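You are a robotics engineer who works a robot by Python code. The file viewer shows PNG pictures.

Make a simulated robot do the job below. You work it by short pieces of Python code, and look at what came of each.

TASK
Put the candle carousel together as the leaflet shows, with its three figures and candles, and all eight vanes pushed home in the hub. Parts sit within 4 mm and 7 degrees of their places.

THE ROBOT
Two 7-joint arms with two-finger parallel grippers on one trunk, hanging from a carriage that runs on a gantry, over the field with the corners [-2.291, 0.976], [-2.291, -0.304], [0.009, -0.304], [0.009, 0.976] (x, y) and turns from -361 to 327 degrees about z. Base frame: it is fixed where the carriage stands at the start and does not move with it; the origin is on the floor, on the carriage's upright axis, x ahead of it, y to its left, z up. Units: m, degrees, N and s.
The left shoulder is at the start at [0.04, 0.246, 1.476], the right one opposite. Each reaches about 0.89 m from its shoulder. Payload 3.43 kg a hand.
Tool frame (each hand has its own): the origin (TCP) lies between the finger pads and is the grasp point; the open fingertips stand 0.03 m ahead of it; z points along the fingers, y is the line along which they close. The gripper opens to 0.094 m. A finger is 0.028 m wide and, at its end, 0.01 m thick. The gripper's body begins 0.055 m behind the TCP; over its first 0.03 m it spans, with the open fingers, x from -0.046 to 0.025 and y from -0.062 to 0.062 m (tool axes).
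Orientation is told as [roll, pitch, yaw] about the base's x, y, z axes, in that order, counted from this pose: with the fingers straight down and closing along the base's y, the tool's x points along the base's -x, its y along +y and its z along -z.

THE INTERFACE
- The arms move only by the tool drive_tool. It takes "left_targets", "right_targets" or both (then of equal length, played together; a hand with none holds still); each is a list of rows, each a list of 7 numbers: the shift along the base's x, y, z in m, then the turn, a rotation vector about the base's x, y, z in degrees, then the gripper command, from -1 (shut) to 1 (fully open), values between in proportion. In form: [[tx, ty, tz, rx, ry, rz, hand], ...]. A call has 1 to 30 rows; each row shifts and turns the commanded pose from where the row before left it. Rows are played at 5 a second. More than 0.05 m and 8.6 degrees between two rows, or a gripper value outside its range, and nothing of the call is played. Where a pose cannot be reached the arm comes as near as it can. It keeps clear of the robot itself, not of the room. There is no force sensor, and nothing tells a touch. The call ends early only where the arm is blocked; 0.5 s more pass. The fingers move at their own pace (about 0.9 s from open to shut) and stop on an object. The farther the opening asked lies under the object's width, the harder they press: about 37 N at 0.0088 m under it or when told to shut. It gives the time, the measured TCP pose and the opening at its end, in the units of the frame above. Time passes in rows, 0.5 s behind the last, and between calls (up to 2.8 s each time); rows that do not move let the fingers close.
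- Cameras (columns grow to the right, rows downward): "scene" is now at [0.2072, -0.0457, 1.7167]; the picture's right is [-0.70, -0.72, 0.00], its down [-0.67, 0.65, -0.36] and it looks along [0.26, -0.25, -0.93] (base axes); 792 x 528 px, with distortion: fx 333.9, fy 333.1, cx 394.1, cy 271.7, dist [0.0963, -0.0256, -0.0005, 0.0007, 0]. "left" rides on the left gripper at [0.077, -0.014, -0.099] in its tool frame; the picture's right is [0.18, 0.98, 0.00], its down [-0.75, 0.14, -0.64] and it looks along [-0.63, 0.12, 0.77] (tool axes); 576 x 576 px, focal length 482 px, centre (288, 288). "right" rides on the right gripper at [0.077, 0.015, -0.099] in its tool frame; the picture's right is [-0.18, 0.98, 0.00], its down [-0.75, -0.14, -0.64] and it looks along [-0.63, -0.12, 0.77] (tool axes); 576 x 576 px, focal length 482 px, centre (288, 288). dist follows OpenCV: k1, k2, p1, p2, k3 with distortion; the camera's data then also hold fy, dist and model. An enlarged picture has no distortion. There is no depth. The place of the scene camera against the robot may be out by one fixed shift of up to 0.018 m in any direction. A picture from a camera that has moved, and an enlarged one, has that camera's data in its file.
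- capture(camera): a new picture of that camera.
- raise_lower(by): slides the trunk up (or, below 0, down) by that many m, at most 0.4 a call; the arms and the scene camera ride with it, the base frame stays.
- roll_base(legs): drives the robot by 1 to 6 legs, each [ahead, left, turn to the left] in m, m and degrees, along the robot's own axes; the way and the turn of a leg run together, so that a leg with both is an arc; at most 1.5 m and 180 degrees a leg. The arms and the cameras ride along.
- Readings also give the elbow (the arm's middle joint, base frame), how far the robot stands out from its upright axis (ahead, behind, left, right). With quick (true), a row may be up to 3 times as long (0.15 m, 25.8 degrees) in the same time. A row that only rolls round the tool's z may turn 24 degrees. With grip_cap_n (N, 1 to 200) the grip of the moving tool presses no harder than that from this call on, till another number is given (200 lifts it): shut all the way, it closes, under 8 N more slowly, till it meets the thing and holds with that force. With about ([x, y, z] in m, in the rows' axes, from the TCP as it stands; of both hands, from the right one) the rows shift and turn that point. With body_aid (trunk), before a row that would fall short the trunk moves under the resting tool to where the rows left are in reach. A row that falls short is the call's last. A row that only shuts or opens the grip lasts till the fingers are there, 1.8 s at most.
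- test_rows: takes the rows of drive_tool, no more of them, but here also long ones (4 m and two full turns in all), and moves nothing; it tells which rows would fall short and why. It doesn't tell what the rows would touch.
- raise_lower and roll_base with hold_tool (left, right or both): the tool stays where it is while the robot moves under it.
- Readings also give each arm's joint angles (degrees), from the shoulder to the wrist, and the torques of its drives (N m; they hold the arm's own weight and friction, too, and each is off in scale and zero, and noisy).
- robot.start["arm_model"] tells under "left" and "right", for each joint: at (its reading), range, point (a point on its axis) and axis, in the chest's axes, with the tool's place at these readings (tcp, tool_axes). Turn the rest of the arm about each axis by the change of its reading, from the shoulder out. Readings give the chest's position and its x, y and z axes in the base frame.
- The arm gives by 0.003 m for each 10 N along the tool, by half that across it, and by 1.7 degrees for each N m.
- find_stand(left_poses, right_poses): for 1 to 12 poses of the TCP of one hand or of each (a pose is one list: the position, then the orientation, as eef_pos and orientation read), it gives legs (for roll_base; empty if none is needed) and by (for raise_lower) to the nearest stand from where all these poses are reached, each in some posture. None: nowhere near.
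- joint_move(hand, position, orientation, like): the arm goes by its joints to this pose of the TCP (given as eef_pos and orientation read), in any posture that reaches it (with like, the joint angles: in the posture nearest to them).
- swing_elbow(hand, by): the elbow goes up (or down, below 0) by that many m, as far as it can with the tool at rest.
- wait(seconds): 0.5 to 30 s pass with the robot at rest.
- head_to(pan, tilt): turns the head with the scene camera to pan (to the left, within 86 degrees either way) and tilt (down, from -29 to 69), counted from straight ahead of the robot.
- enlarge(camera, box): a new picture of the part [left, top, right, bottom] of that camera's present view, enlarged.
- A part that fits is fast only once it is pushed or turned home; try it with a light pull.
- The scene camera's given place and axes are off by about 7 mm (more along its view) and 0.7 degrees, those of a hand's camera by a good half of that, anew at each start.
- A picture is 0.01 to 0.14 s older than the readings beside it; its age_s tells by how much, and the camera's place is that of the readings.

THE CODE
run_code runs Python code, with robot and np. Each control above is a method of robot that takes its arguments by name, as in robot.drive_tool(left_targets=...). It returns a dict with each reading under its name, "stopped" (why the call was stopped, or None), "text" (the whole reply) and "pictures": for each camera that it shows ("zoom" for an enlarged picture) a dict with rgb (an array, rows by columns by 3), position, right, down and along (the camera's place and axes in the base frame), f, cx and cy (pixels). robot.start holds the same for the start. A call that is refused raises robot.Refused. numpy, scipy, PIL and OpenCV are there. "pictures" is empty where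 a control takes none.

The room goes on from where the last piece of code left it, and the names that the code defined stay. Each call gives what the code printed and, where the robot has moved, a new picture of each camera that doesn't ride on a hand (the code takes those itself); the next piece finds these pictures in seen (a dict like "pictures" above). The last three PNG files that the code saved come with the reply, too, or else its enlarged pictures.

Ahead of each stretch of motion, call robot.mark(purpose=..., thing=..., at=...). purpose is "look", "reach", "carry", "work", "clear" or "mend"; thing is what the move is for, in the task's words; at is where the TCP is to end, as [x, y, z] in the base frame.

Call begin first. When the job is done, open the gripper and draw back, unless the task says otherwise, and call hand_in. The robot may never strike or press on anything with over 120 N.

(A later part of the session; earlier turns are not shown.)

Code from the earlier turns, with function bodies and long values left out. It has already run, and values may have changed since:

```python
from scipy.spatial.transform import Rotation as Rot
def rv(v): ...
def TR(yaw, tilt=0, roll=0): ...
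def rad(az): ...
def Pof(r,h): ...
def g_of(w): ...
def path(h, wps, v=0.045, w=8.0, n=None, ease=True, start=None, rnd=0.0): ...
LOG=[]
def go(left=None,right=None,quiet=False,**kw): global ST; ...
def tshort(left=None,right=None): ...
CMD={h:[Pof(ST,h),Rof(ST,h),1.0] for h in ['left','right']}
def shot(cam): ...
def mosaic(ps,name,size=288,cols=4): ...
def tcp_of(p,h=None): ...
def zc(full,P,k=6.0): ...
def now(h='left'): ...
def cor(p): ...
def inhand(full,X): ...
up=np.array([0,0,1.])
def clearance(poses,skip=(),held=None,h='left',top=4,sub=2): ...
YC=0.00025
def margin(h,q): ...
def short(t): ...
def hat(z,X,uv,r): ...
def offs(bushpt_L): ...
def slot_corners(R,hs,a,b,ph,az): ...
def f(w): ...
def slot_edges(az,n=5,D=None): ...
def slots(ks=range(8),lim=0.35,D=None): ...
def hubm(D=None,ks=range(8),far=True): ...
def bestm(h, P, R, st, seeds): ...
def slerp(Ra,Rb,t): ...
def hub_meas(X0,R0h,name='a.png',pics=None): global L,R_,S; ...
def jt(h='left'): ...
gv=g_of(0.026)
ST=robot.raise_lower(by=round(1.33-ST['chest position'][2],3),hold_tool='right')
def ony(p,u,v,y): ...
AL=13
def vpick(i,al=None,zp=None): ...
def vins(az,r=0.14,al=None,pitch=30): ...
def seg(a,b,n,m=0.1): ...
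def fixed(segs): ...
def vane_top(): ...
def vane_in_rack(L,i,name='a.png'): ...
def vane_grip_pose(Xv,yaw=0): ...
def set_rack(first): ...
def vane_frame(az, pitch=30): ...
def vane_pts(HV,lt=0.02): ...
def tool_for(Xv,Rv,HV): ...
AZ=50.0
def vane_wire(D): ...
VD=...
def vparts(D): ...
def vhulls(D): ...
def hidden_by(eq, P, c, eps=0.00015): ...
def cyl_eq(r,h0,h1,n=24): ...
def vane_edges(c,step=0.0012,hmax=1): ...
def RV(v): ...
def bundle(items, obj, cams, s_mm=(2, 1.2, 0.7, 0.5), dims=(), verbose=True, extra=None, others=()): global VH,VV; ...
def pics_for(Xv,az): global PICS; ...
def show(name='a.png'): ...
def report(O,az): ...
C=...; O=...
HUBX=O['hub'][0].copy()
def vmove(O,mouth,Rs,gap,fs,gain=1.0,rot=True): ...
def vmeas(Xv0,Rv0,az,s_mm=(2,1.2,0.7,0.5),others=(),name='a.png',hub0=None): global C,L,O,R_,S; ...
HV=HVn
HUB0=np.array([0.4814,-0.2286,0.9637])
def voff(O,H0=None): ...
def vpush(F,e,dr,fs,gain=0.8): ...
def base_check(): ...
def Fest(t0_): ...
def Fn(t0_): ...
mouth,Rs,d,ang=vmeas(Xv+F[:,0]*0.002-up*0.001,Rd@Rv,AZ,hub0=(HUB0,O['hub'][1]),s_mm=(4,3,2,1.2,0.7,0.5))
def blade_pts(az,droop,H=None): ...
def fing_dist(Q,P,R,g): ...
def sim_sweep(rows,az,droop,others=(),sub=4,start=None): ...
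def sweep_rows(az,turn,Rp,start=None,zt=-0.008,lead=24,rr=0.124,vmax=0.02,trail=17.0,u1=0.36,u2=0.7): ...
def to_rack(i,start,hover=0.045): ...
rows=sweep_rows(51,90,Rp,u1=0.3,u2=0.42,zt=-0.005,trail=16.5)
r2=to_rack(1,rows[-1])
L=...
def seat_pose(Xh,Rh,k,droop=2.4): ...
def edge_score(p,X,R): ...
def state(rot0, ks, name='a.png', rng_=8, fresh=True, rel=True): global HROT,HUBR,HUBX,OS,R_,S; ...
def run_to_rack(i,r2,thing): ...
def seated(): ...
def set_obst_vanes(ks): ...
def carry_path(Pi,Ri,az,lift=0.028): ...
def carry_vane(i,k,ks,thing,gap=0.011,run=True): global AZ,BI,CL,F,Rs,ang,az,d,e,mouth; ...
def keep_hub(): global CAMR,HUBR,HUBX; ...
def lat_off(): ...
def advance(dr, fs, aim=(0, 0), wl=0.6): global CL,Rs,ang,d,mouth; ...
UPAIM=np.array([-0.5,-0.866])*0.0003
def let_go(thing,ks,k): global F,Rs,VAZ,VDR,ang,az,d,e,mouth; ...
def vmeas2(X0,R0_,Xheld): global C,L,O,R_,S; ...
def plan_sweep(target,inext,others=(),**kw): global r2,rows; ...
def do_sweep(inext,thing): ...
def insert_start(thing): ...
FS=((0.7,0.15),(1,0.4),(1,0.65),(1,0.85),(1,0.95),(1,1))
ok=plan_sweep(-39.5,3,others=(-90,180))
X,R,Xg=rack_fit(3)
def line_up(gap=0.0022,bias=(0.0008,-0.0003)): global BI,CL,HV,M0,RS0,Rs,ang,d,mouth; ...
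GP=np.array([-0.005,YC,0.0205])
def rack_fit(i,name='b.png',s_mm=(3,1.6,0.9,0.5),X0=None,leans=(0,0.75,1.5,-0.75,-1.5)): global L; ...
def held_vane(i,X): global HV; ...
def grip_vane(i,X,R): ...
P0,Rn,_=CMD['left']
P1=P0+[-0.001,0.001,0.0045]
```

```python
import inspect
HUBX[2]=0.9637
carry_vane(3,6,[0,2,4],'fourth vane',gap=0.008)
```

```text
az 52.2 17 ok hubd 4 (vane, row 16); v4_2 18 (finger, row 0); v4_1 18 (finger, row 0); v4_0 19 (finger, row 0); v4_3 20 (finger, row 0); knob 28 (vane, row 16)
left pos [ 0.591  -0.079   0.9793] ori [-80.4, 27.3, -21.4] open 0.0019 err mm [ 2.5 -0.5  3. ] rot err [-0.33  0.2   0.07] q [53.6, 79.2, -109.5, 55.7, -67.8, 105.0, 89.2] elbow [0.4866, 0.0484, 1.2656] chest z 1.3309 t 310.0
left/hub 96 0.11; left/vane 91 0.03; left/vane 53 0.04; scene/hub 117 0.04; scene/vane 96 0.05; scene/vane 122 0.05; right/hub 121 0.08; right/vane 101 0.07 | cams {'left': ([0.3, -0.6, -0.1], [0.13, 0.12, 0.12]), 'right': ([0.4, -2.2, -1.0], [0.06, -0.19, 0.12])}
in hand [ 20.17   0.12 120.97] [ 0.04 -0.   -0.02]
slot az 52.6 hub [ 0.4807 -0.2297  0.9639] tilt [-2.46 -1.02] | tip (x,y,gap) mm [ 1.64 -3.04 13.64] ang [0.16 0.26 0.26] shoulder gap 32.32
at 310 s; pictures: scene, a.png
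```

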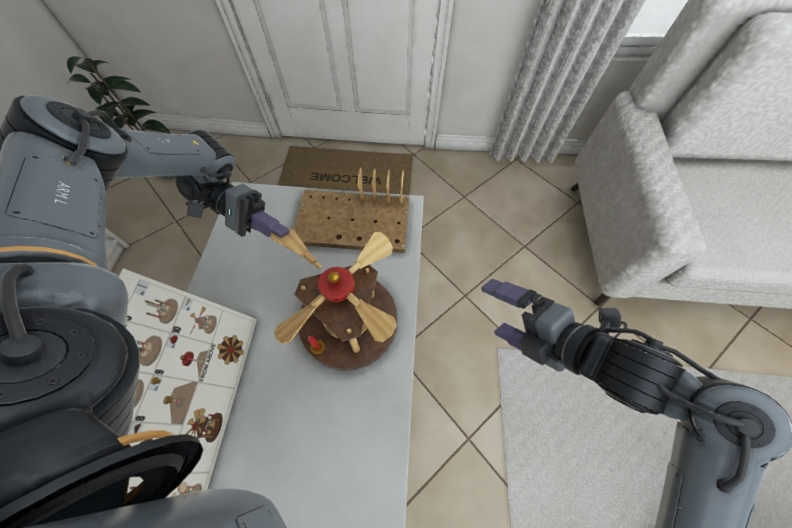

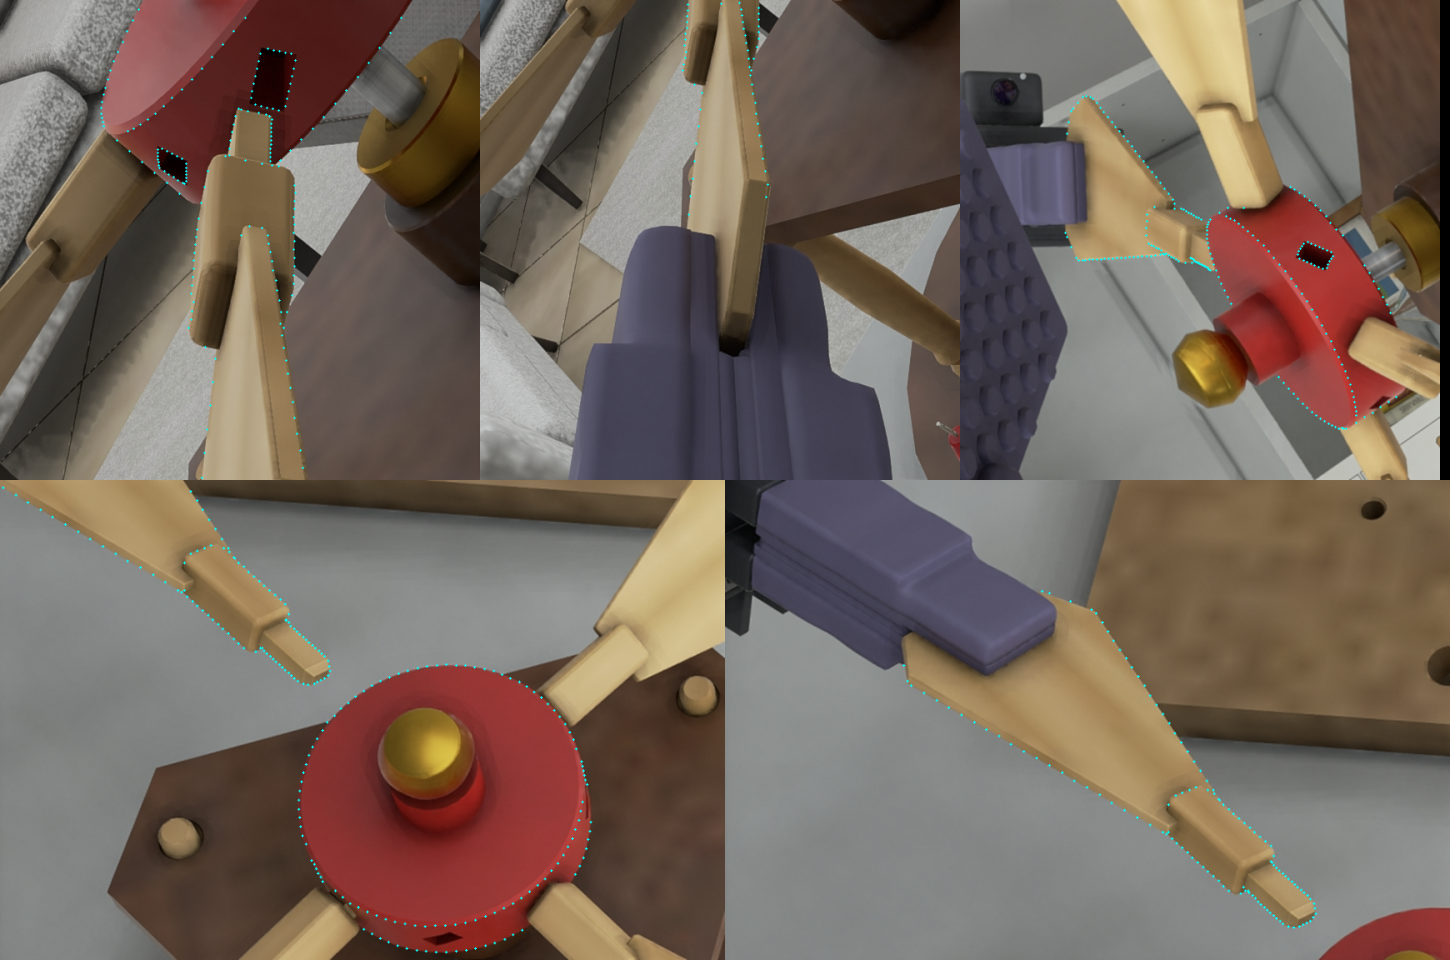

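```python
insert_start('fourth vane')
```

```text
left pos [ 0.582  -0.0869  0.9755] ori [-80.3, 27.2, -21.5] open 0.0019 err mm [ 3.1 -2.   1.5] rot err [-0.28  0.08 -0.08] q [47.2, 78.9, -101.3, 56.9, -72.5, 102.5, 85.2] elbow [0.4817, 0.0501, 1.2634] chest z 1.3331 t 310.9
left/hub 69 0.08; left/vane 90 0.06; left/vane 37 0.09; scene/hub 117 0.04; scene/vane 86 0.07; scene/vane 100 0.08; right/hub 121 0.07; right/vane 58 0.09 | cams {'left': ([0.8, -1.5, 1.4], [0.35, -0.58, 0.02]), 'right': ([0.5, -2.2, -1.0], [0.02, -0.18, 0.16])}
in hand [ 20.68  -0.08 118.64] [-0.01  0.12 -0.31]
slot az 52.3 hub [ 0.4807 -0.2297  0.9637] tilt [-2.6  -1.13] | tip (x,y,gap) mm [-0.04  1.47  1.62] ang [ 0.57 -0.08 -0.42] shoulder gap 20.30
at 311 s; pictures: scene, a.png
```

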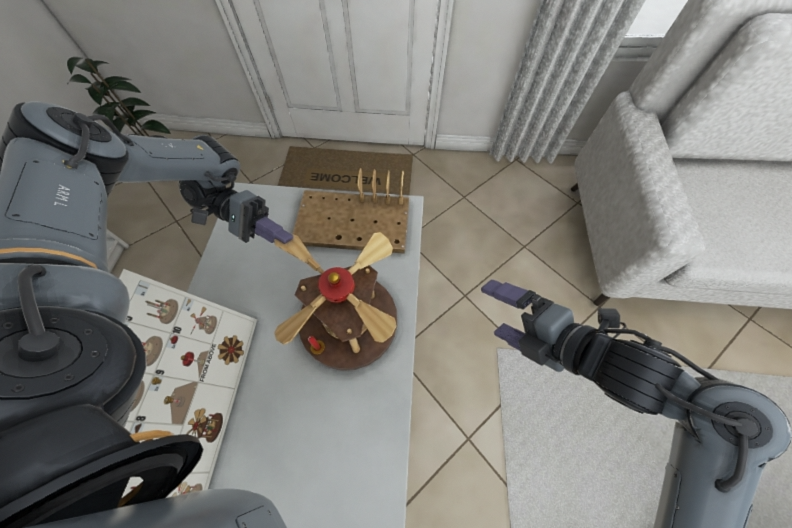

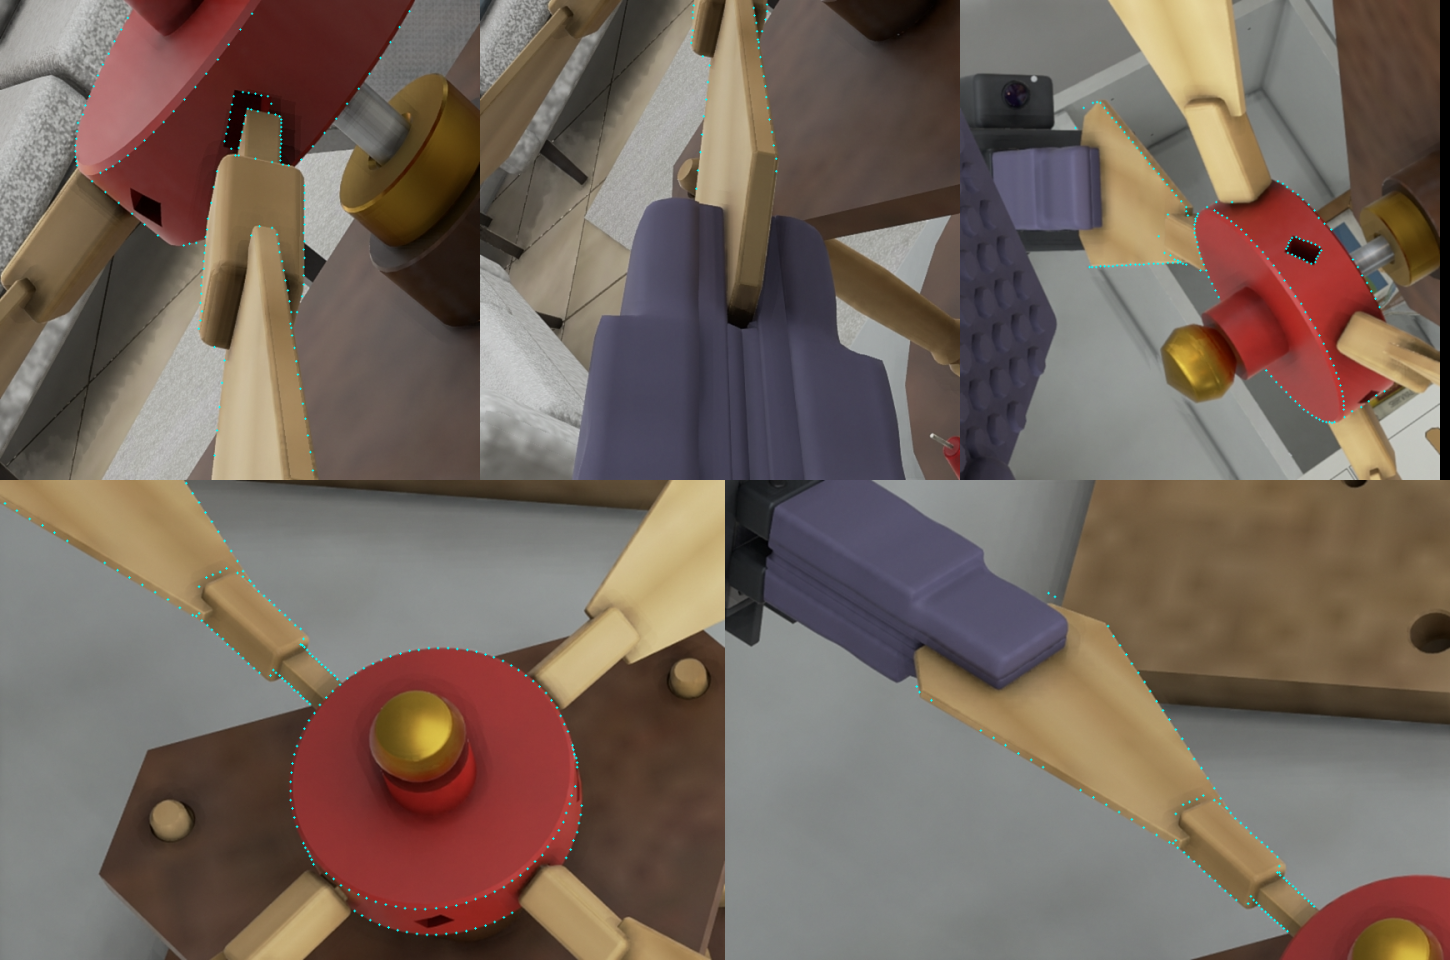

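```python
P_,R__=now('left'); P_=(P_+Pof(ST,'left'))/2
mouth,Rs,d,ang=vmeas(O['vane'][0]-Rs[:,2]*0.0023,O['vane'][1],AZ,s_mm=(2.5,1.5,0.8,0.5),others=seated())
```

```text
left/hub 69 0.11; left/vane 87 0.04; left/vane 44 0.04; scene/hub 117 0.03; scene/vane 85 0.06; scene/vane 105 0.04; right/hub 123 0.08; right/vane 73 0.08 | cams {'left': ([0.8, -0.4, 0.1], [0.19, 0.18, 0.24]), 'right': ([0.4, -2.2, -0.8], [0.03, -0.19, 0.14])}
in hand [ 20.22   0.08 120.79] [-0.09  0.23 -0.1 ]
slot az 52.6 hub [ 0.4806 -0.2298  0.9638] tilt [-2.49 -1.03] | tip (x,y,gap) mm [0.53 1.74 0.21] ang [0.16 0.32 0.27] shoulder gap 18.88
at 311 s; pictures: a.png
```

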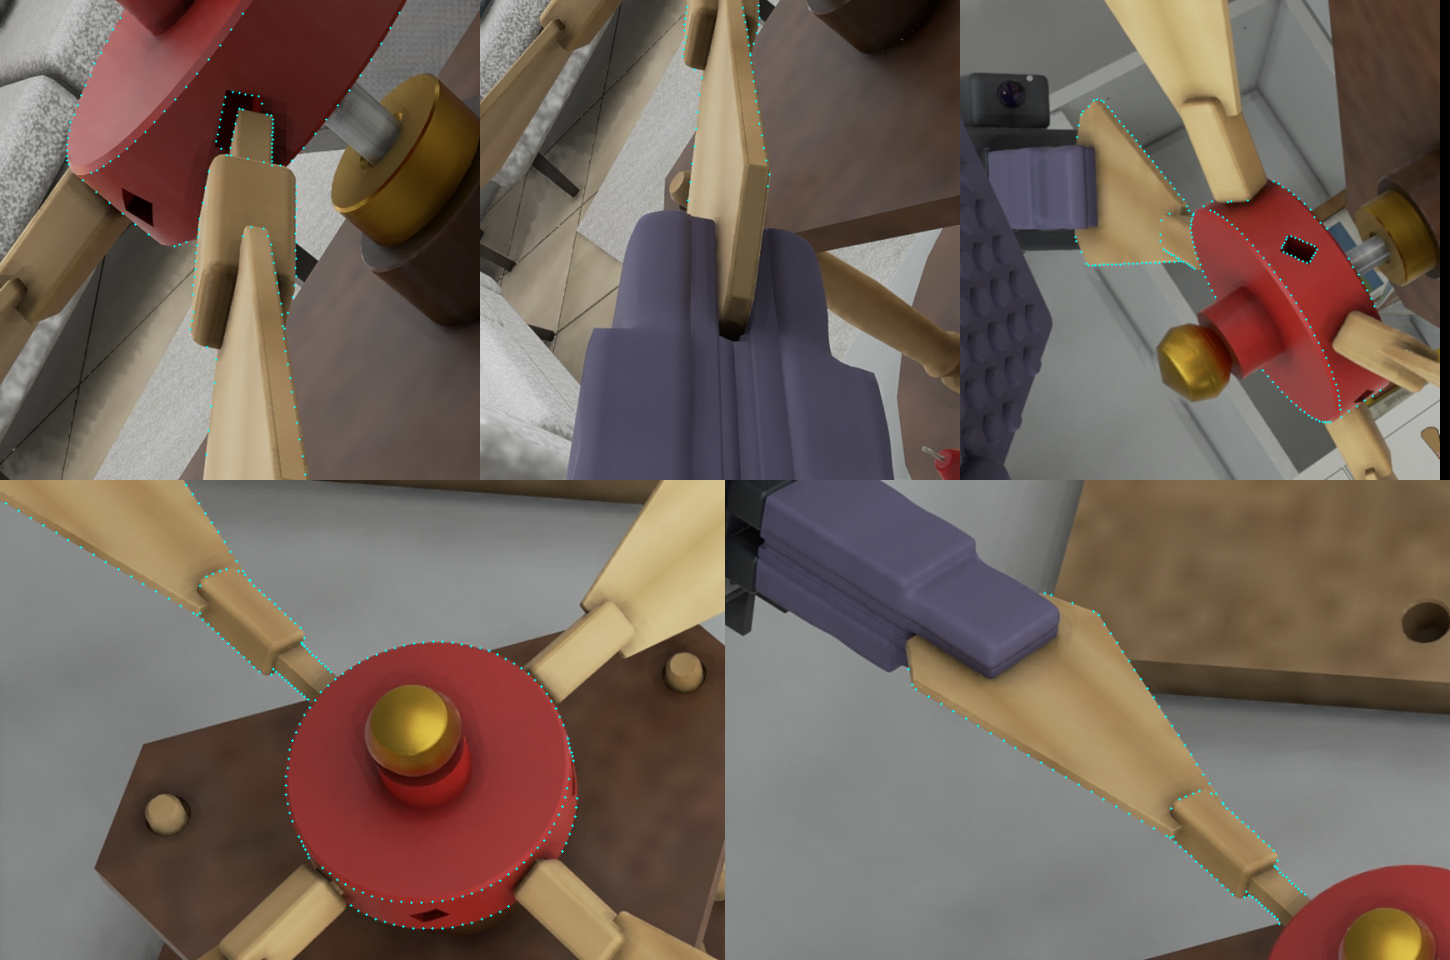

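```python
keep_hub(); M0,RS0=mouth.copy(),Rs.copy(); BI=[0.0*d[:2],d[:2].copy()]; CL=np.zeros(2)
robot.mark(purpose='work',thing='fourth vane',at=[float(x) for x in CMD['left'][0]-RS0[:,2]*0.0195])
advance(d[2]+0.004,((1,-0.05),(1,0.05),(1,0.3),(1,0.7),(1,1)),wl=0.85)
```

```text
steer [-0.45 -1.48]
[0.5787, -0.0886, 0.9763] [5.31, 16.38, 5.73, -2.21, -0.51, 0.85, -0.07]
left/hub 57 0.06; left/vane 75 0.04; left/vane 44 0.04; scene/hub 140 0.04; scene/vane 81 0.05; scene/vane 101 0.05; right/hub 121 0.07; right/vane 73 0.07 | cams {'left': ([-0.9, -0.5, -0.6], [0.32, 0.04, 0.35]), 'right': ([0.4, -2.2, -0.8], [0.03, -0.19, 0.14])}
in hand [ 20.32   0.02 120.42] [-0.15  0.31 -0.08]
slot az 52.8 hub [ 0.4803 -0.2297  0.9639] tilt [-1.72 -1.54] | tip (x,y,gap) mm [-0.38  0.55 -2.85] ang [ 0.25  0.36 -0.7 ] shoulder gap 15.82
tip off -0.75 0.74 hub shift [-0.3   0.13 -0.13]
at 312 s; pictures: scene, a.png
```

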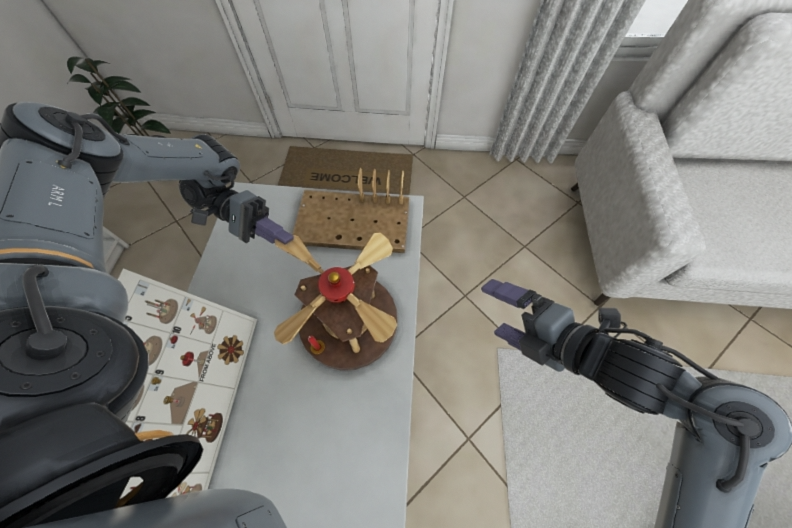

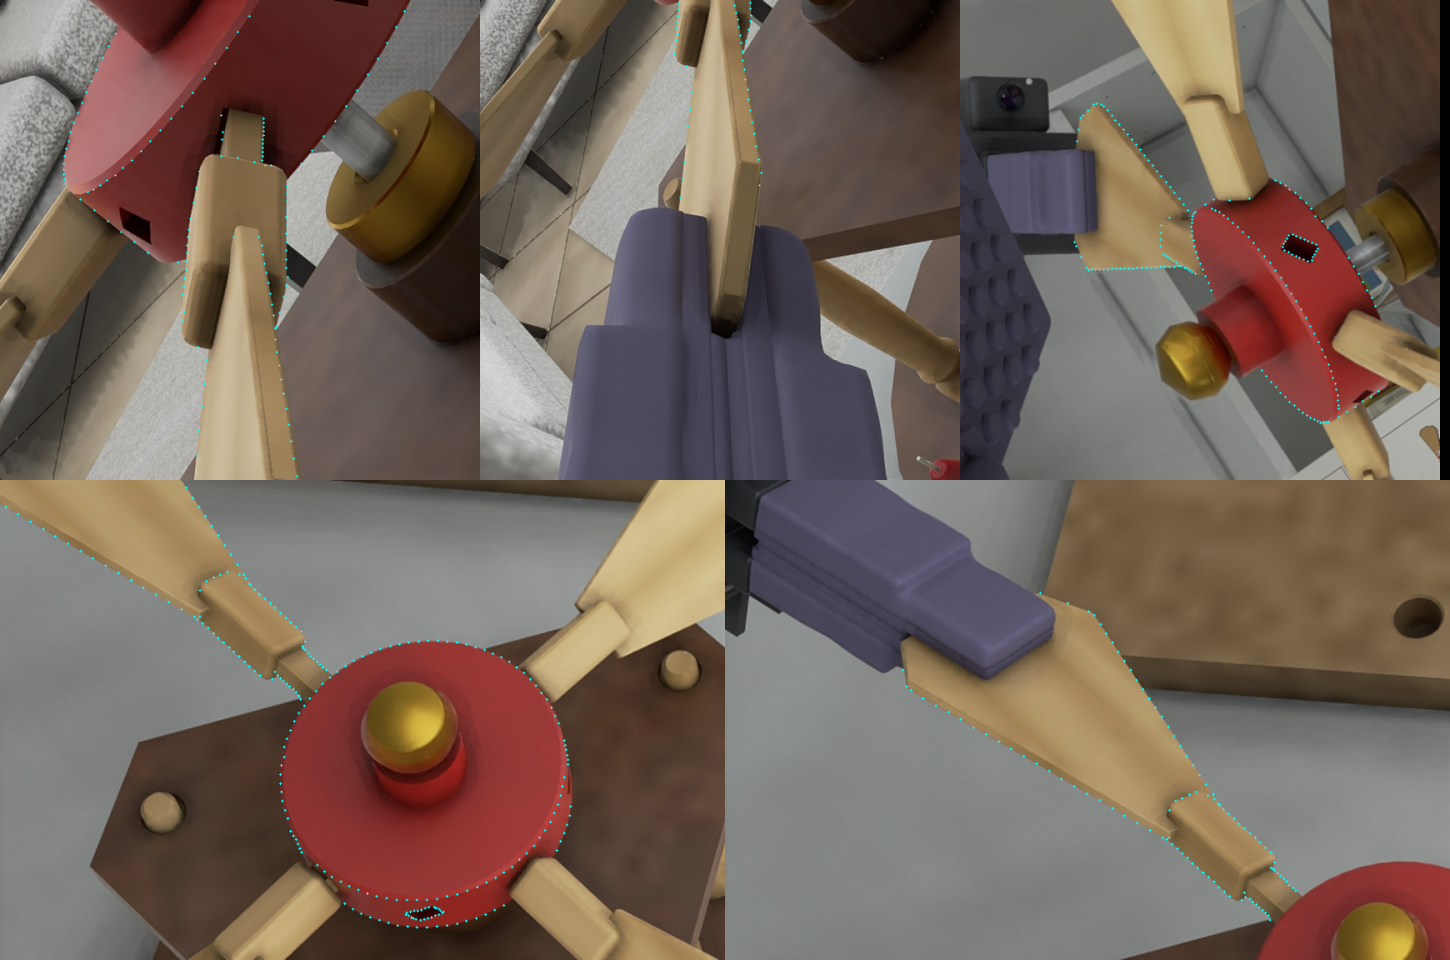

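```python
print(FS,UPAIM)
advance(d[2]+VD['lt']+0.0012,FS,aim=UPAIM)
```

```text
((0.7, 0.15), (1, 0.4), (1, 0.65), (1, 0.85), (1, 0.95), (1, 1)) [-0.0001 -0.0003]
steer [ 0.38 -0.46]
[0.5686, -0.1032, 0.9744] [6.04, 18.85, 6.05, -1.89, -0.66, 0.8, -0.1]
left/hub 75 0.07; left/vane 62 0.06; left/vane 42 0.05; scene/hub 140 0.04; scene/vane 60 0.07; scene/vane 76 0.05; right/hub 133 0.07; right/vane 63 0.06 | cams {'left': ([-0.4, 0.1, 1.0], [0.3, -0.0, 0.46]), 'right': ([0.3, -2.4, -0.8], [0.02, -0.19, 0.13])}
in hand [ 20.17   0.01 121.16] [-0.24  0.45 -0.14]
slot az 53.1 hub [ 0.4793 -0.2311  0.9638] tilt [-1.62 -1.38] | tip (x,y,gap) mm [ -0.17   0.06 -18.58] ang [ 0.52  0.62 -0.71] shoulder gap 0.09
tip off -0.46 0.28 hub shift [-0.21  0.09 -1.86]
at 314 s; pictures: scene, a.png
```

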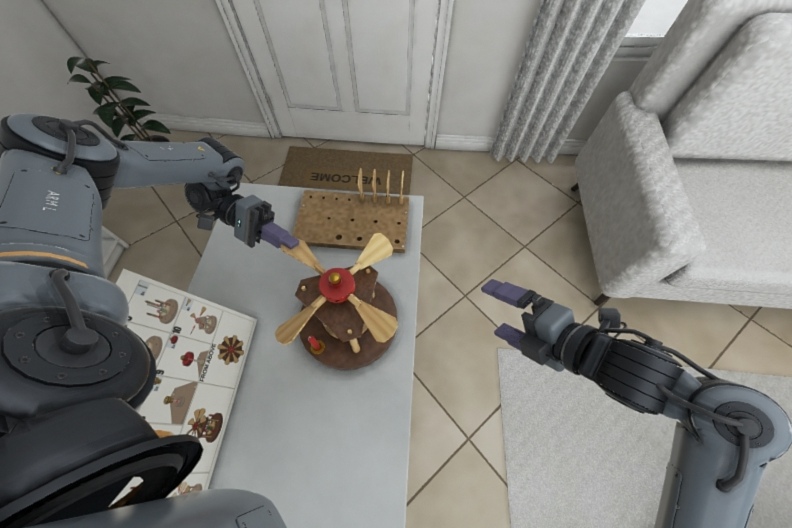

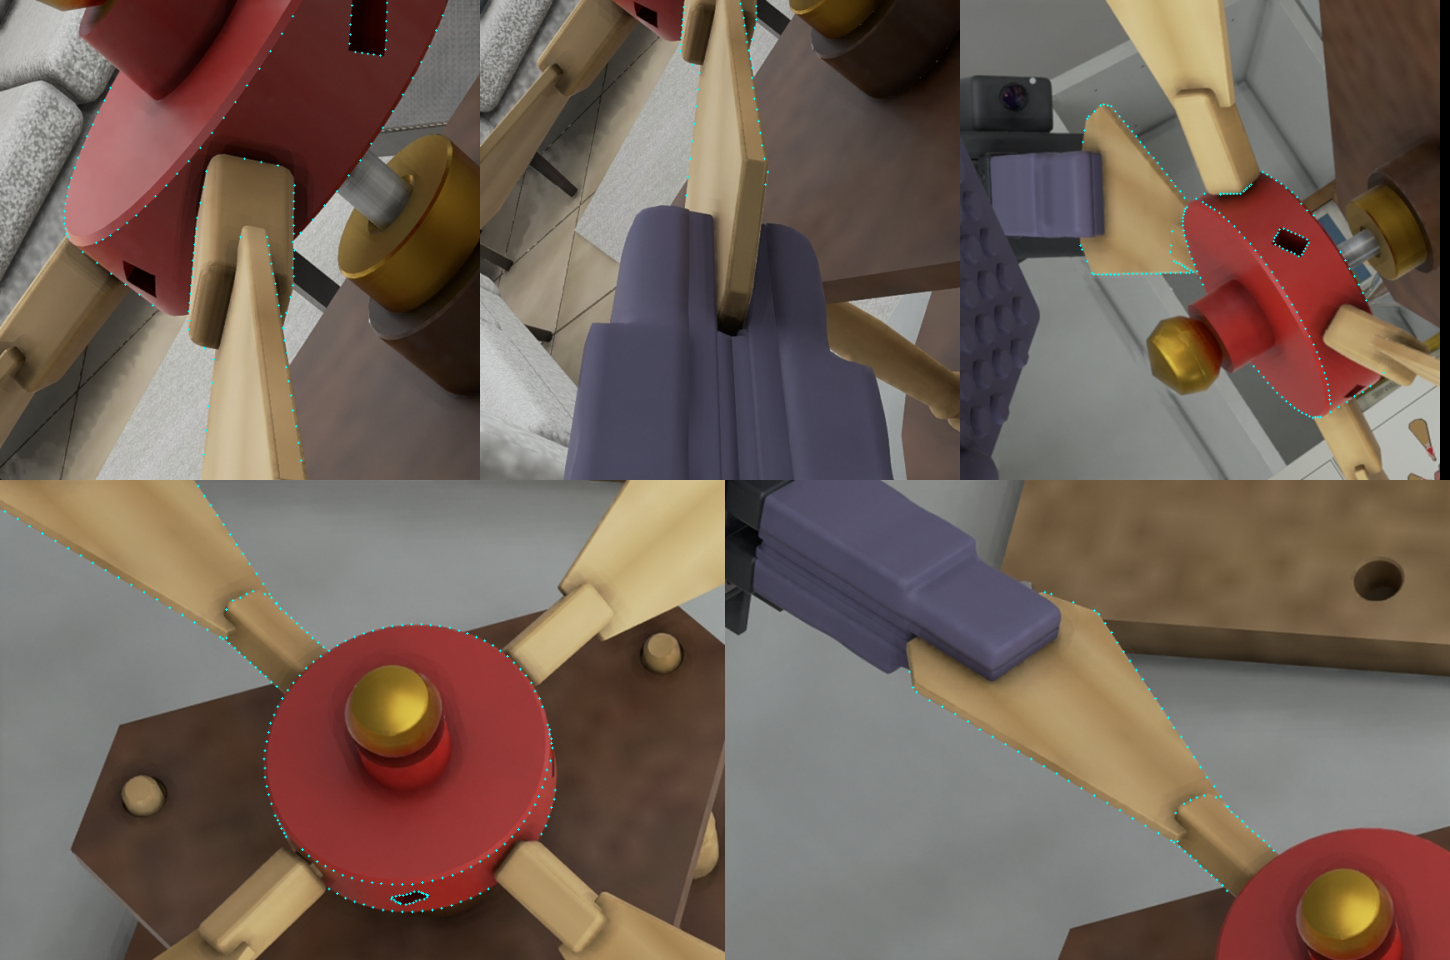

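```python
let_go('fourth vane',[0,2,4,6],6)
print(VAZ,VDR)
ok=plan_sweep(5.5,4,others=(90,180,270))
```

```text
left/hub 81 0.08; left/vane 59 0.04; left/vane 61 0.04; scene/hub 153 0.05; scene/vane 58 0.07; scene/vane 80 0.06; right/hub 127 0.08; right/vane 61 0.07 | cams {'left': ([0.7, 1.0, 1.1], [0.26, 0.15, 0.29]), 'right': ([0.3, -2.3, -0.9], [0.02, -0.19, 0.14])}
slot az 53.0 hub [ 0.4807 -0.2295  0.9638] tilt [-0.16 -0.47] | tip (x,y,gap) mm [ -0.4   -0.51 -18.23] ang [-2.38  1.57  0.29] shoulder gap 0.42
vane az 52.8 elev -2.36 pitch 30.4 | tip r 15.56 t 0.15 z 0.84 | hub shift [-1.2   0.01  0.06]
52.809126228992554 2.3633353923881995
16 9 end 3.559126228992554 neighbour 99 [(np.float64(52.8), 7), (np.float64(52.8), 8), (np.float64(52.8), 21), (np.float64(52.8), 27), (np.float64(52.8), 23), (np.float64(52.8), 20), (np.float64(52.8), 4), (np.float64(48.6), 2), (np.float64(41.1), 2)] row 24, 25, 26 (row 24: joint 1, 7 at its end (1 is at the shoulder); short by 0.005 m and 1.0 degrees; another posture of the arm v4_2 22 (finger, row 24); v4_1 22 (finger, row 24); v5_2 25 (finger, row 24)
at 315 s; pictures: scene, a.png
```

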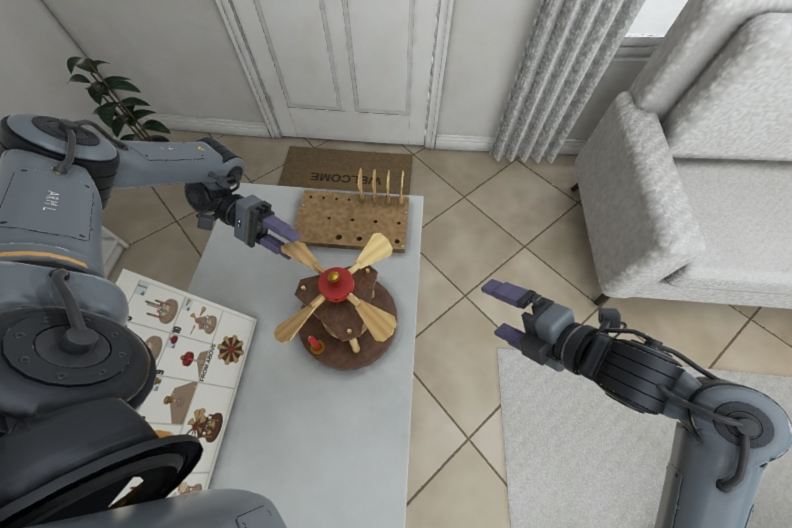

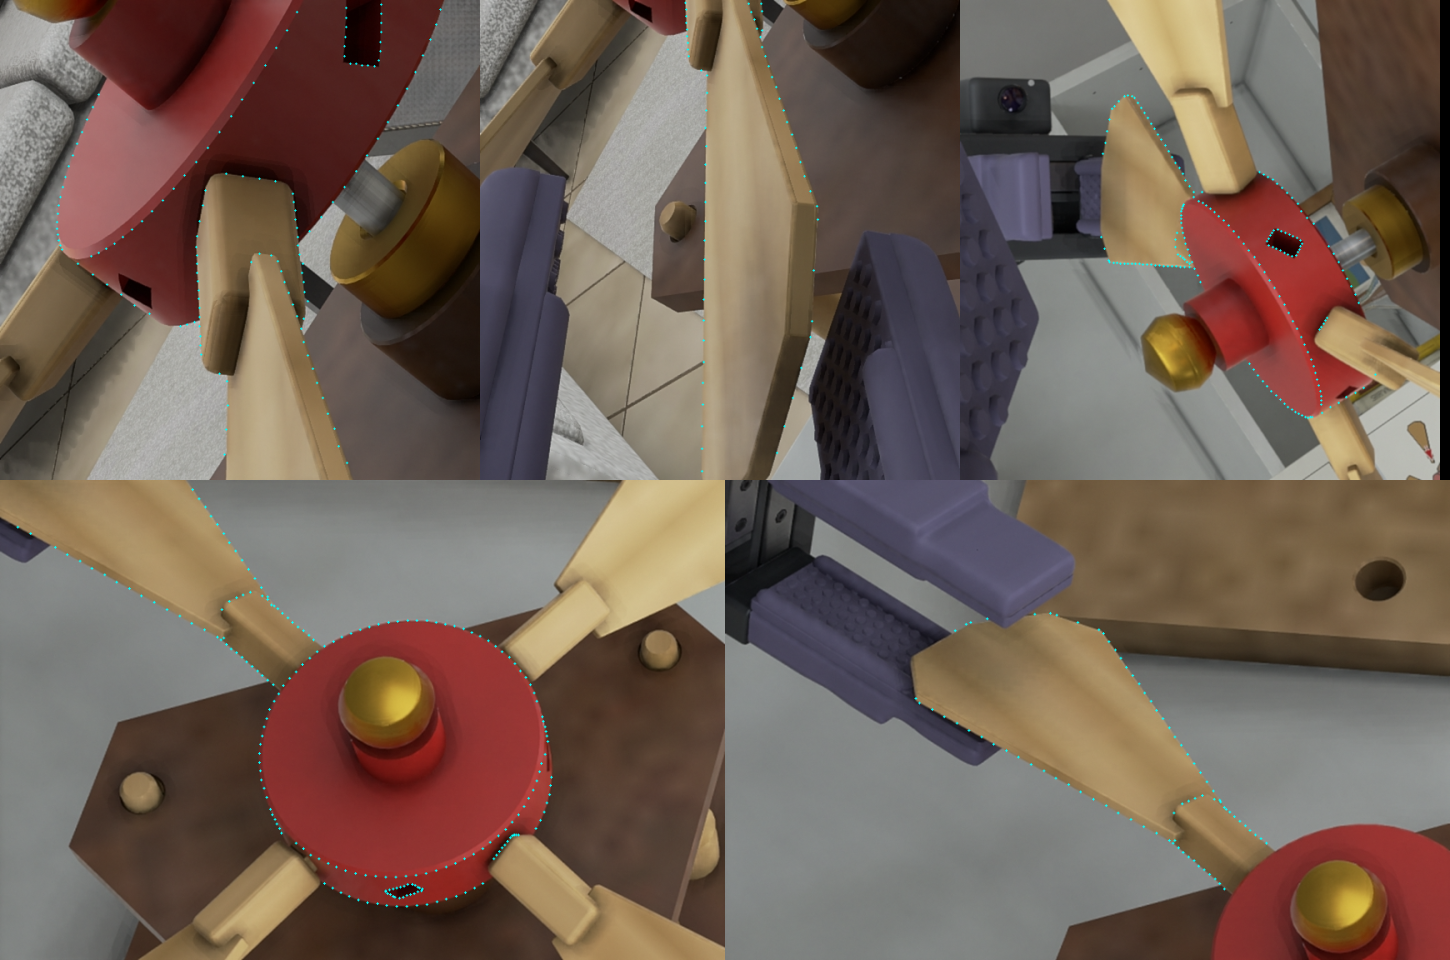

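```python
print(tshort(rows+r2+[(vpick(4)[0],TR(0,AL),gv)]))
for u1,u2 in [(0.3,0.42),(0.2,0.3),(0.36,0.6),(0.4,0.7),(0.3,0.55),(0.15,0.2),(0.45,0.85)]:
    print(u1,u2,end=' ')
    plan_sweep(5.5,4,others=(90,180,270),u1=u1,u2=u2)
print([l for l in LOG[-40:] if 0])
import re
for t in LOG[-26:]:
    m=re.search(r'left_eef_pos: (\[.*?\])',t); q=re.search(r'left_joint angles: (\[.*?\])',t); c=re.search(r'chest position: (\[.*?\])',t); e=re.search(r'left_elbow: (\[.*?\])',t)
    print(m.group(1),q.group(1),e.group(1),c.group(1))
```

```text
left hand would fall short: row 24, 25, 26 (row 24: joint 1, 7 at its end (1 is at the shoulder); short by 0.005 m and 1.0 degrees; another posture of the arm reaches the last pose)
0.3 0.42 16 9 end 3.559126228992554 neighbour 99 [(np.float64(52.8), 7), (np.float64(52.8), 8), (np.float64(52.8), 21), (np.float64(52.8), 27), (np.float64(52.8), 23), (np.float64(52.8), 20), (np.float64(52.8), 4), (np.float64(48.6), 2), (np.float64(41.1), 2)] row 24, 25, 26 (row 24: joint 1, 7 at its end (1 is at the shoulder); short by 0.005 m and 1.0 degrees; another posture of the arm v4_2 22 (finger, row 24); v4_1 22 (finger, row 24); v5_2 25 (finger, row 24)
0.2 0.3 16 10 end 2.809126228992554 neighbour 97 [(np.float64(52.8), 7), (np.float64(52.8), 8), (np.float64(52.8), 20), (np.float64(52.8), 28), (np.float64(52.8), 23), (np.float64(52.8), 21), (np.float64(52.8), 5), (np.float64(49.3), 2), (np.float64(41.8), 2)] row 25, 26, 27 (row 25: joint 1, 7 at its end (1 is at the shoulder); short by 0.006 m and 1.0 degrees; another posture of the arm v4_2 22 (finger, row 25); v4_1 22 (finger, row 25); v5_2 25 (finger, row 25)
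0.36 0.6 15 9 end 3.559126228992554 neighbour 98 [(np.float64(52.8), 7), (np.float64(52.8), 8), (np.float64(52.8), 21), (np.float64(52.8), 27), (np.float64(52.8), 23), (np.float64(52.8), 20), (np.float64(52.8), 3), (np.float64(47.1), 2), (np.float64(38.3), 2)] row 23, 24, 25 (row 23: joint 1, 7 at its end (1 is at the shoulder); short by 0.007 m and 1.0 degrees; another posture of the arm v4_2 22 (finger, row 23); v4_1 22 (finger, row 23); v5_2 25 (finger, row 23)
0.4 0.7 15 9 end 3.309126228992554 neighbour 97 [(np.float64(52.8), 7), (np.float64(52.8), 8), (np.float64(52.8), 21), (np.float64(52.8), 26), (np.float64(52.8), 23), (np.float64(52.8), 20), (np.float64(52.8), 4), (np.float64(47.3), 2), (np.float64(38.1), 2)] row 23, 24, 25 (row 23: joint 1, 7 at its end (1 is at the shoulder); short by 0.007 m and 0.0 degrees; another posture of the arm v4_2 22 (finger, row 23); v4_1 22 (finger, row 23); v5_2 25 (finger, row 23)
0.3 0.55 15 9 end 3.559126228992554 neighbour 99 [(np.float64(52.8), 7), (np.float64(52.8), 8), (np.float64(52.8), 21), (np.float64(52.8), 27), (np.float64(52.8), 23), (np.float64(52.8), 20), (np.float64(52.8), 3), (np.float64(47.1), 2), (np.float64(38.1), 2)] row 23, 24, 25 (row 23: joint 1, 7 at its end (1 is at the shoulder); short by 0.007 m and 1.0 degrees; another posture of the arm v4_2 22 (finger, row 23); v4_1 22 (finger, row 23); v5_2 25 (finger, row 23)
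0.15 0.2 16 11 end 2.809126228992554 neighbour 96 [(np.float64(52.8), 7), (np.float64(52.8), 8), (np.float64(52.8), 20), (np.float64(52.8), 28), (np.float64(52.8), 24), (np.float64(52.8), 21), (np.float64(52.8), 5), (np.float64(50.3), 2), (np.float64(42.6), 2)] row 26, 27, 28 (row 26: joint 1, 7 at its end (1 is at the shoulder); short by 0.008 m and 1.0 degrees; another posture of the arm v4_2 22 (finger, row 26); v4_1 22 (finger, row 26); v5_2 25 (finger, row 26)
0.45 0.85 15 9 end 3.309126228992554 neighbour 96 [(np.float64(52.8), 7), (np.float64(52.8), 8), (np.float64(52.8), 21), (np.float64(52.8), 26), (np.float64(52.8), 23), (np.float64(52.8), 20), (np.float64(52.8), 4), (np.float64(47.3), 2), (np.float64(38.3), 2)] row 23, 24, 25 (row 23: joint 1, 7 at its end (1 is at the shoulder); short by 0.007 m and 0.0 degrees; another posture of the arm v4_2 22 (finger, row 23); v4_1 22 (finger, row 23); v5_2 25 (finger, row 23)
[]
[0.5849, -0.0724, 0.9688] [46.4, 77.9, -104.4, 54.0, -65.9, 106.9, 93.4] [0.4827, 0.0519, 1.2596] [0.007, -0.2801, 1.3322]
[0.5788, -0.0819, 0.972] [43.9, 78.8, -99.0, 56.8, -71.9, 104.0, 89.3] [0.4816, 0.0523, 1.2593] [0.0072, -0.2801, 1.332]
[0.5734, -0.0881, 0.9702] [37.0, 79.4, -89.5, 58.0, -73.3, 101.3, 89.5] [0.4779, 0.0588, 1.2541] [0.0071, -0.28, 1.3321]
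[0.5647, -0.0998, 0.971] [28.6, 78.8, -76.9, 59.4, -81.5, 97.3, 84.0] [0.475, 0.0621, 1.249] [0.0072, -0.28, 1.3316]
[0.5645, -0.0998, 0.971] [28.6, 78.8, -77.0, 59.4, -81.5, 97.4, 84.0] [0.475, 0.0621, 1.249] [0.0071, -0.2799, 1.3316]
[0.5843, -0.0782, 0.9725] [31.5, 81.2, -82.6, 58.2, -64.3, 99.6, 99.3] [0.4726, 0.0672, 1.2623] [0.0072, -0.2799, 1.3316]
[0.5998, -0.2607, 0.9794] [-19.3, 77.5, 4.0, 97.8, -53.7, 26.3, 144.6] [0.4464, 0.0958, 1.2562] [0.0063, -0.2788, 1.335]
[0.857, -0.1368, 0.9277] [55.0, 58.6, -48.4, 35.0, -67.8, -20.9, 98.5] [0.5221, -0.0581, 1.2356] [0.0071, -0.2815, 1.3314]
[0.8558, -0.1337, 0.884] [53.5, 54.3, -49.3, 27.1, -61.9, -18.8, 94.1] [0.5251, -0.0814, 1.2188] [0.007, -0.2813, 1.3314]
[0.8558, -0.1333, 0.8839] [53.5, 54.3, -49.3, 27.1, -61.9, -18.8, 94.1] [0.5251, -0.0814, 1.2188] [0.007, -0.2812, 1.3314]
[0.5887, -0.0745, 0.9804] [54.8, 79.9, -110.4, 56.5, -71.0, 104.0, 87.8] [0.4869, 0.051, 1.2685] [0.0059, -0.2806, 1.3292]
[0.5818, -0.0851, 0.9789] [49.1, 79.9, -102.3, 57.6, -76.0, 101.5, 84.3] [0.4846, 0.0543, 1.2672] [0.0068, -0.2806, 1.3311]
[0.5755, -0.09, 0.9794] [38.3, 80.2, -88.4, 58.7, -78.8, 98.1, 83.4] [0.4774, 0.0584, 1.2641] [0.0066, -0.2801, 1.3334]
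[0.5673, -0.1009, 0.9776] [16.6, 79.9, -59.3, 60.6, -83.9, 91.0, 83.0] [0.4684, 0.0697, 1.2558] [0.0058, -0.2793, 1.3309]
[0.5676, -0.1012, 0.9777] [16.7, 79.9, -59.4, 60.6, -83.9, 91.0, 83.0] [0.4715, 0.0718, 1.2553] [0.0059, -0.2794, 1.3309]
[0.5865, -0.0767, 0.9771] [19.9, 83.4, -67.7, 61.0, -62.5, 95.2, 100.8] [0.4674, 0.0799, 1.273] [0.0059, -0.2794, 1.3309]
[0.5991, -0.2653, 0.9802] [-18.4, 78.5, 2.7, 99.0, -52.5, 24.9, 144.6] [0.45, 0.0954, 1.2628] [0.0061, -0.2802, 1.3332]
[0.8533, -0.177, 0.9292] [57.1, 56.1, -50.8, 37.0, -68.5, -22.7, 103.3] [0.5286, -0.0758, 1.2338] [0.0061, -0.2808, 1.3308]
[0.8585, -0.1743, 0.8814] [58.4, 48.6, -52.8, 20.7, -60.8, -19.3, 93.2] [0.5305, -0.1177, 1.2217] [0.0061, -0.2807, 1.3308]
[0.8586, -0.1769, 0.8799] [58.2, 48.5, -52.8, 20.9, -60.7, -19.5, 93.4] [0.527, -0.1183, 1.2211] [0.0061, -0.2808, 1.3308]
[0.8579, -0.1745, 0.8838] [57.4, 50.0, -52.4, 24.1, -61.6, -20.1, 95.2] [0.5298, -0.1081, 1.2201] [0.0061, -0.2807, 1.3308]
[0.591, -0.079, 0.9793] [53.6, 79.2, -109.5, 55.7, -67.8, 105.0, 89.2] [0.4866, 0.0484, 1.2656] [0.0062, -0.2808, 1.3309]
[0.582, -0.0869, 0.9755] [47.2, 78.9, -101.3, 56.9, -72.5, 102.5, 85.2] [0.4817, 0.0501, 1.2634] [0.0072, -0.2802, 1.3331]
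[0.5787, -0.0886, 0.9763] [44.3, 79.6, -96.9, 58.1, -74.2, 101.0, 84.6] [0.4833, 0.0542, 1.2629] [0.0058, -0.2801, 1.3306]
[0.5686, -0.1032, 0.9744] [30.9, 79.2, -78.0, 59.5, -82.3, 95.8, 79.9] [0.4782, 0.0598, 1.2546] [0.0057, -0.2799, 1.3308]
[0.5688, -0.1034, 0.9745] [30.9, 79.2, -78.1, 59.5, -82.3, 95.8, 80.0] [0.4782, 0.0598, 1.2546] [0.0057, -0.2801, 1.3307]
at 315 s; pictures: scene
```

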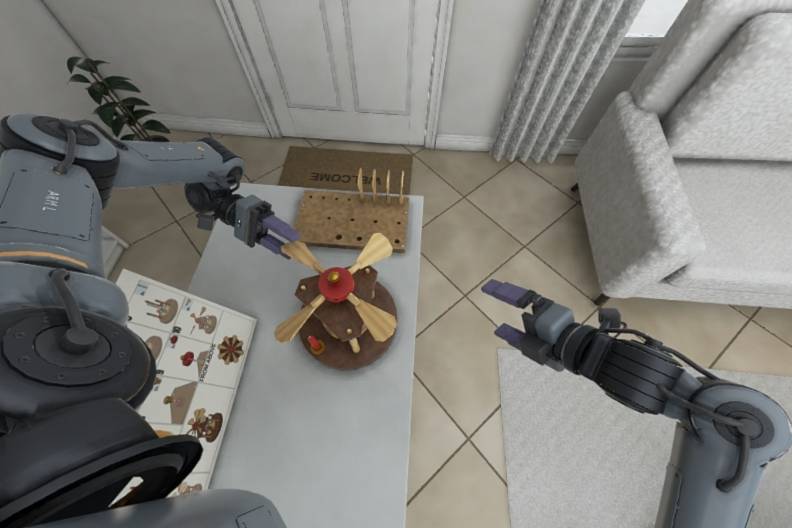

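```python
def to_rack2(i,start,hover=0.045,a1=25,s1=0.3,s2=0.92,z1=0.02,r1=0.06,dx=(-0.04,0),z2=0.025,v=0.045):
    Pp,Rp=vpick(i); P0,R0c,_=start; a=np.degrees(np.arctan2(*(P0-HUB0)[1::-1]))
    A=P0+rad(a+90)*0.012+rad(a)*0.012+up*0.012
    return [(A,R0c,-1)]+path('left',[(A+rad(a+a1)*r1+up*z1,slerp(R0c,Rp,s1),gv),(Pp+[dx[0],dx[1],hover+z2],slerp(R0c,Rp,s2),gv),(Pp+up*hover,Rp,gv)],start=(A,R0c,-1),v=v,ease=False)
plan_sweep(5.5,4,others=(90,180,270))
import itertools
for a1,s1,s2,z1 in [(25,0.3,0.92,0.02),(-20,0.3,0.92,0.02),(-20,0.05,0.6,0.02),(25,0.05,0.6,0.02),(25,0.0,0.5,0.0),(0,0.1,0.75,0.0),(-40,0.5,1,0.02),(25,0.6,1,0.02),(25,0.3,0.92,0.06),(-20,0.0,0.4,0.02)]:
    r2_=to_rack2(4,rows[-1],a1=a1,s1=s1,s2=s2,z1=z1)
    print(a1,s1,s2,z1,len(r2_),short(tshort(rows+r2_+[(vpick(4)[0],TR(0,AL),gv)])) if len(rows+r2_)<30 else 'long')
```

```text
16 9 end 3.559126228992554 neighbour 99 [(np.float64(52.8), 7), (np.float64(52.8), 8), (np.float64(52.8), 21), (np.float64(52.8), 27), (np.float64(52.8), 23), (np.float64(52.8), 20), (np.float64(52.8), 4), (np.float64(48.6), 2), (np.float64(41.1), 2)] row 24, 25, 26 (row 24: joint 1, 7 at its end (1 is at the shoulder); short by 0.005 m and 1.0 degrees; another posture of the arm v4_2 22 (finger, row 24); v4_1 22 (finger, row 24); v5_2 25 (finger, row 24)
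25 0.3 0.92 0.02 9 row 24, 25, 26 (row 24: joint 1, 7 at its end (1 is at the shoulder); short by 0.005 m and 1.0 degrees; another posture of the arm
-20 0.3 0.92 0.02 8 row 24, 25 (row 24: joint 1, 7 at its end (1 is at the shoulder); short by 0.046 m and 4.0 degrees; another posture of the arm rea
-20 0.05 0.6 0.02 9 row 23, 24, 25, 26 (row 23: joint 1, 7 at its end (1 is at the shoulder); short by 0.028 m and 7.0 degrees; another posture of the
25 0.05 0.6 0.02 10 row 23, 24, 25, 26, 27 (row 23: joint 1, 7 at its end (1 is at the shoulder); short by 0.005 m and 0.0 degrees; another posture of
25 0.0 0.5 0.0 10 row 23, 25, 26, 27 (row 23: joint 1, 7 at its end (1 is at the shoulder); short by 0.033 m and 5.0 degrees; another posture of the
0 0.1 0.75 0.0 9 ok
-40 0.5 1 0.02 9 ok
25 0.6 1 0.02 11 row 26, 27, 28 (row 26: joint 1, 7 at its end (1 is at the shoulder); short by 0.005 m and 0.0 degrees; another posture of the arm
25 0.3 0.92 0.06 9 row 25, 26 (row 25: joint 1, 7 at its end (1 is at the shoulder); short by 0.047 m and 4.0 degrees; another posture of the arm rea
-20 0.0 0.4 0.02 10 row 22, 25, 26, 27 (row 22: joint 1, 7 at its end (1 is at the shoulder); short by 0.034 m and 4.0 degrees; another posture of the
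at 315 s; pictures: scene
```

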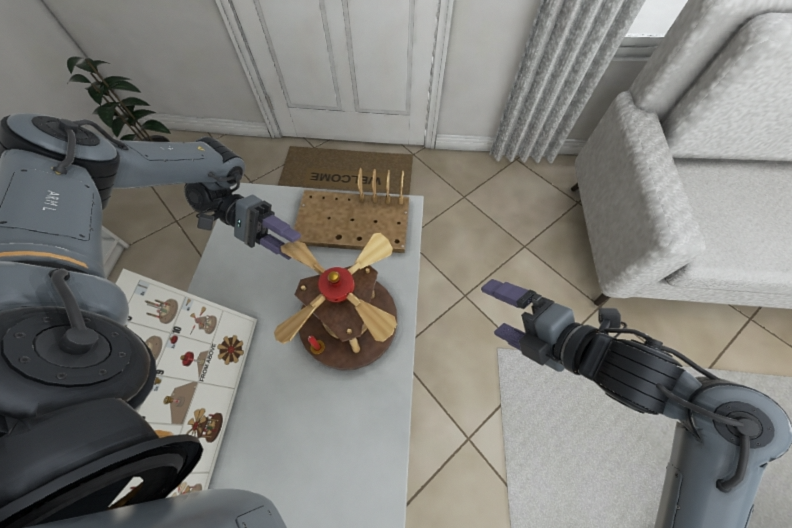

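```python
CANDS=[dict(a1=a1,s1=s1,s2=s2,z1=z1) for a1,s1,s2,z1 in [(0,0.3,0.92,0.0),(-10,0.3,0.92,0.0),(-20,0.4,0.95,0.0),(0,0.1,0.75,0.0),(-40,0.5,1,0.02),(-40,0.4,0.95,0.0),(-30,0.5,1,0.005),(0,0.4,0.95,-0.01),(25,0.3,0.92,0.02)]]
def try_ways(inext,start,pre=(),others=()):
    out=[]
    for kw in CANDS:
        r_=to_rack2(inext,start,**kw); t=short(tshort(list(pre)+r_+[(vpick(inext)[0],TR(0,AL),gv)]))
        a,log,mo=sim_sweep(rows+r_[:5],VAZ,VDR,others=others,sub=2,start=SW0)
        print(kw,len(r_),t[:60],'end %.1f'%a,[l[1] for l in log[-5:]],round(mo*1000),clearance(r_,held=dict(w=0.0),skip=('table',)+tuple(f'sv{k}' for k in range(8)),top=2)); out.append((t=='ok',r_))
    return out
SW0=[CMD['left'][0].copy(),CMD['left'][1].copy(),CMD['left'][2]]
go(rows[:2],quiet=True)
robot.mark(purpose='work',thing='hub (turn to the next slot)',at=[float(x) for x in rows[-1][0]]); go(rows[2:])
W=try_ways(4,rows[-1],others=(90,180,270))
```

```text
left pos [ 0.6062 -0.1752  0.9792] ori [-43.4, 14.5, -4.9] open 0.0003 err mm [-1.1 -2.  -0.7] rot err [-0.08  0.28 -0.04] q [-43.7, 73.2, 32.2, 93.3, -64.4, 30.6, 129.5] elbow [0.4138, 0.1245, 1.2514] chest z 1.329 t 321.4
{'a1': 0, 's1': 0.3, 's2': 0.92, 'z1': 0.0} 8 row 8, 9 (row 8: joint 1, 7 at its end (1 is at the shoulder end 3.6 [3, 16, 31, 51, 82] 99 v4_2 22 (finger, row 7); v4_1 22 (finger, row 7)
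{'a1': -10, 's1': 0.3, 's2': 0.92, 'z1': 0.0} 8 row 8, 9 (row 8: joint 1, 7 at its end (1 is at the shoulder end 3.6 [3, 14, 27, 51, 82] 99 v4_2 22 (finger, row 7); v4_1 22 (finger, row 7)
{'a1': -20, 's1': 0.4, 's2': 0.95, 'z1': 0.0} 9 row 8, 9, 10 (row 8: joint 1, 7 at its end (1 is at the shou end 3.6 [3, 11, 16, 28, 54] 99 v4_2 22 (finger, row 8); v4_1 22 (finger, row 8)
{'a1': 0, 's1': 0.1, 's2': 0.75, 'z1': 0.0} 9 ok end 3.6 [3, 18, 35, 58, 84] 99 v4_2 22 (finger, row 8); v4_1 22 (finger, row 8)
{'a1': -40, 's1': 0.5, 's2': 1, 'z1': 0.02} 9 ok end 3.6 [3, 10, 14, 24, 44] 99 v4_2 22 (finger, row 8); v4_1 22 (finger, row 8)
{'a1': -40, 's1': 0.4, 's2': 0.95, 'z1': 0.0} 9 ok end 3.6 [3, 7, 8, 22, 47] 99 v4_2 22 (finger, row 8); v4_1 22 (finger, row 8)
{'a1': -30, 's1': 0.5, 's2': 1, 'z1': 0.005} 9 ok end 3.6 [3, 10, 12, 20, 42] 99 v4_2 22 (finger, row 8); v4_1 22 (finger, row 8)
{'a1': 0, 's1': 0.4, 's2': 0.95, 'z1': -0.01} 9 row 8, 9, 10 (row 8: joint 1, 7 at its end (1 is at the shou end 3.6 [3, 14, 23, 36, 59] 99 v4_2 22 (finger, row 8); v4_1 22 (finger, row 8)
{'a1': 25, 's1': 0.3, 's2': 0.92, 'z1': 0.02} 9 row 8, 9, 10 (row 8: joint 1, 7 at its end (1 is at the shou end 3.6 [3, 22, 45, 54, 66] 99 v4_2 22 (finger, row 8); v4_1 22 (finger, row 8)
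at 321 s; pictures: scene
```

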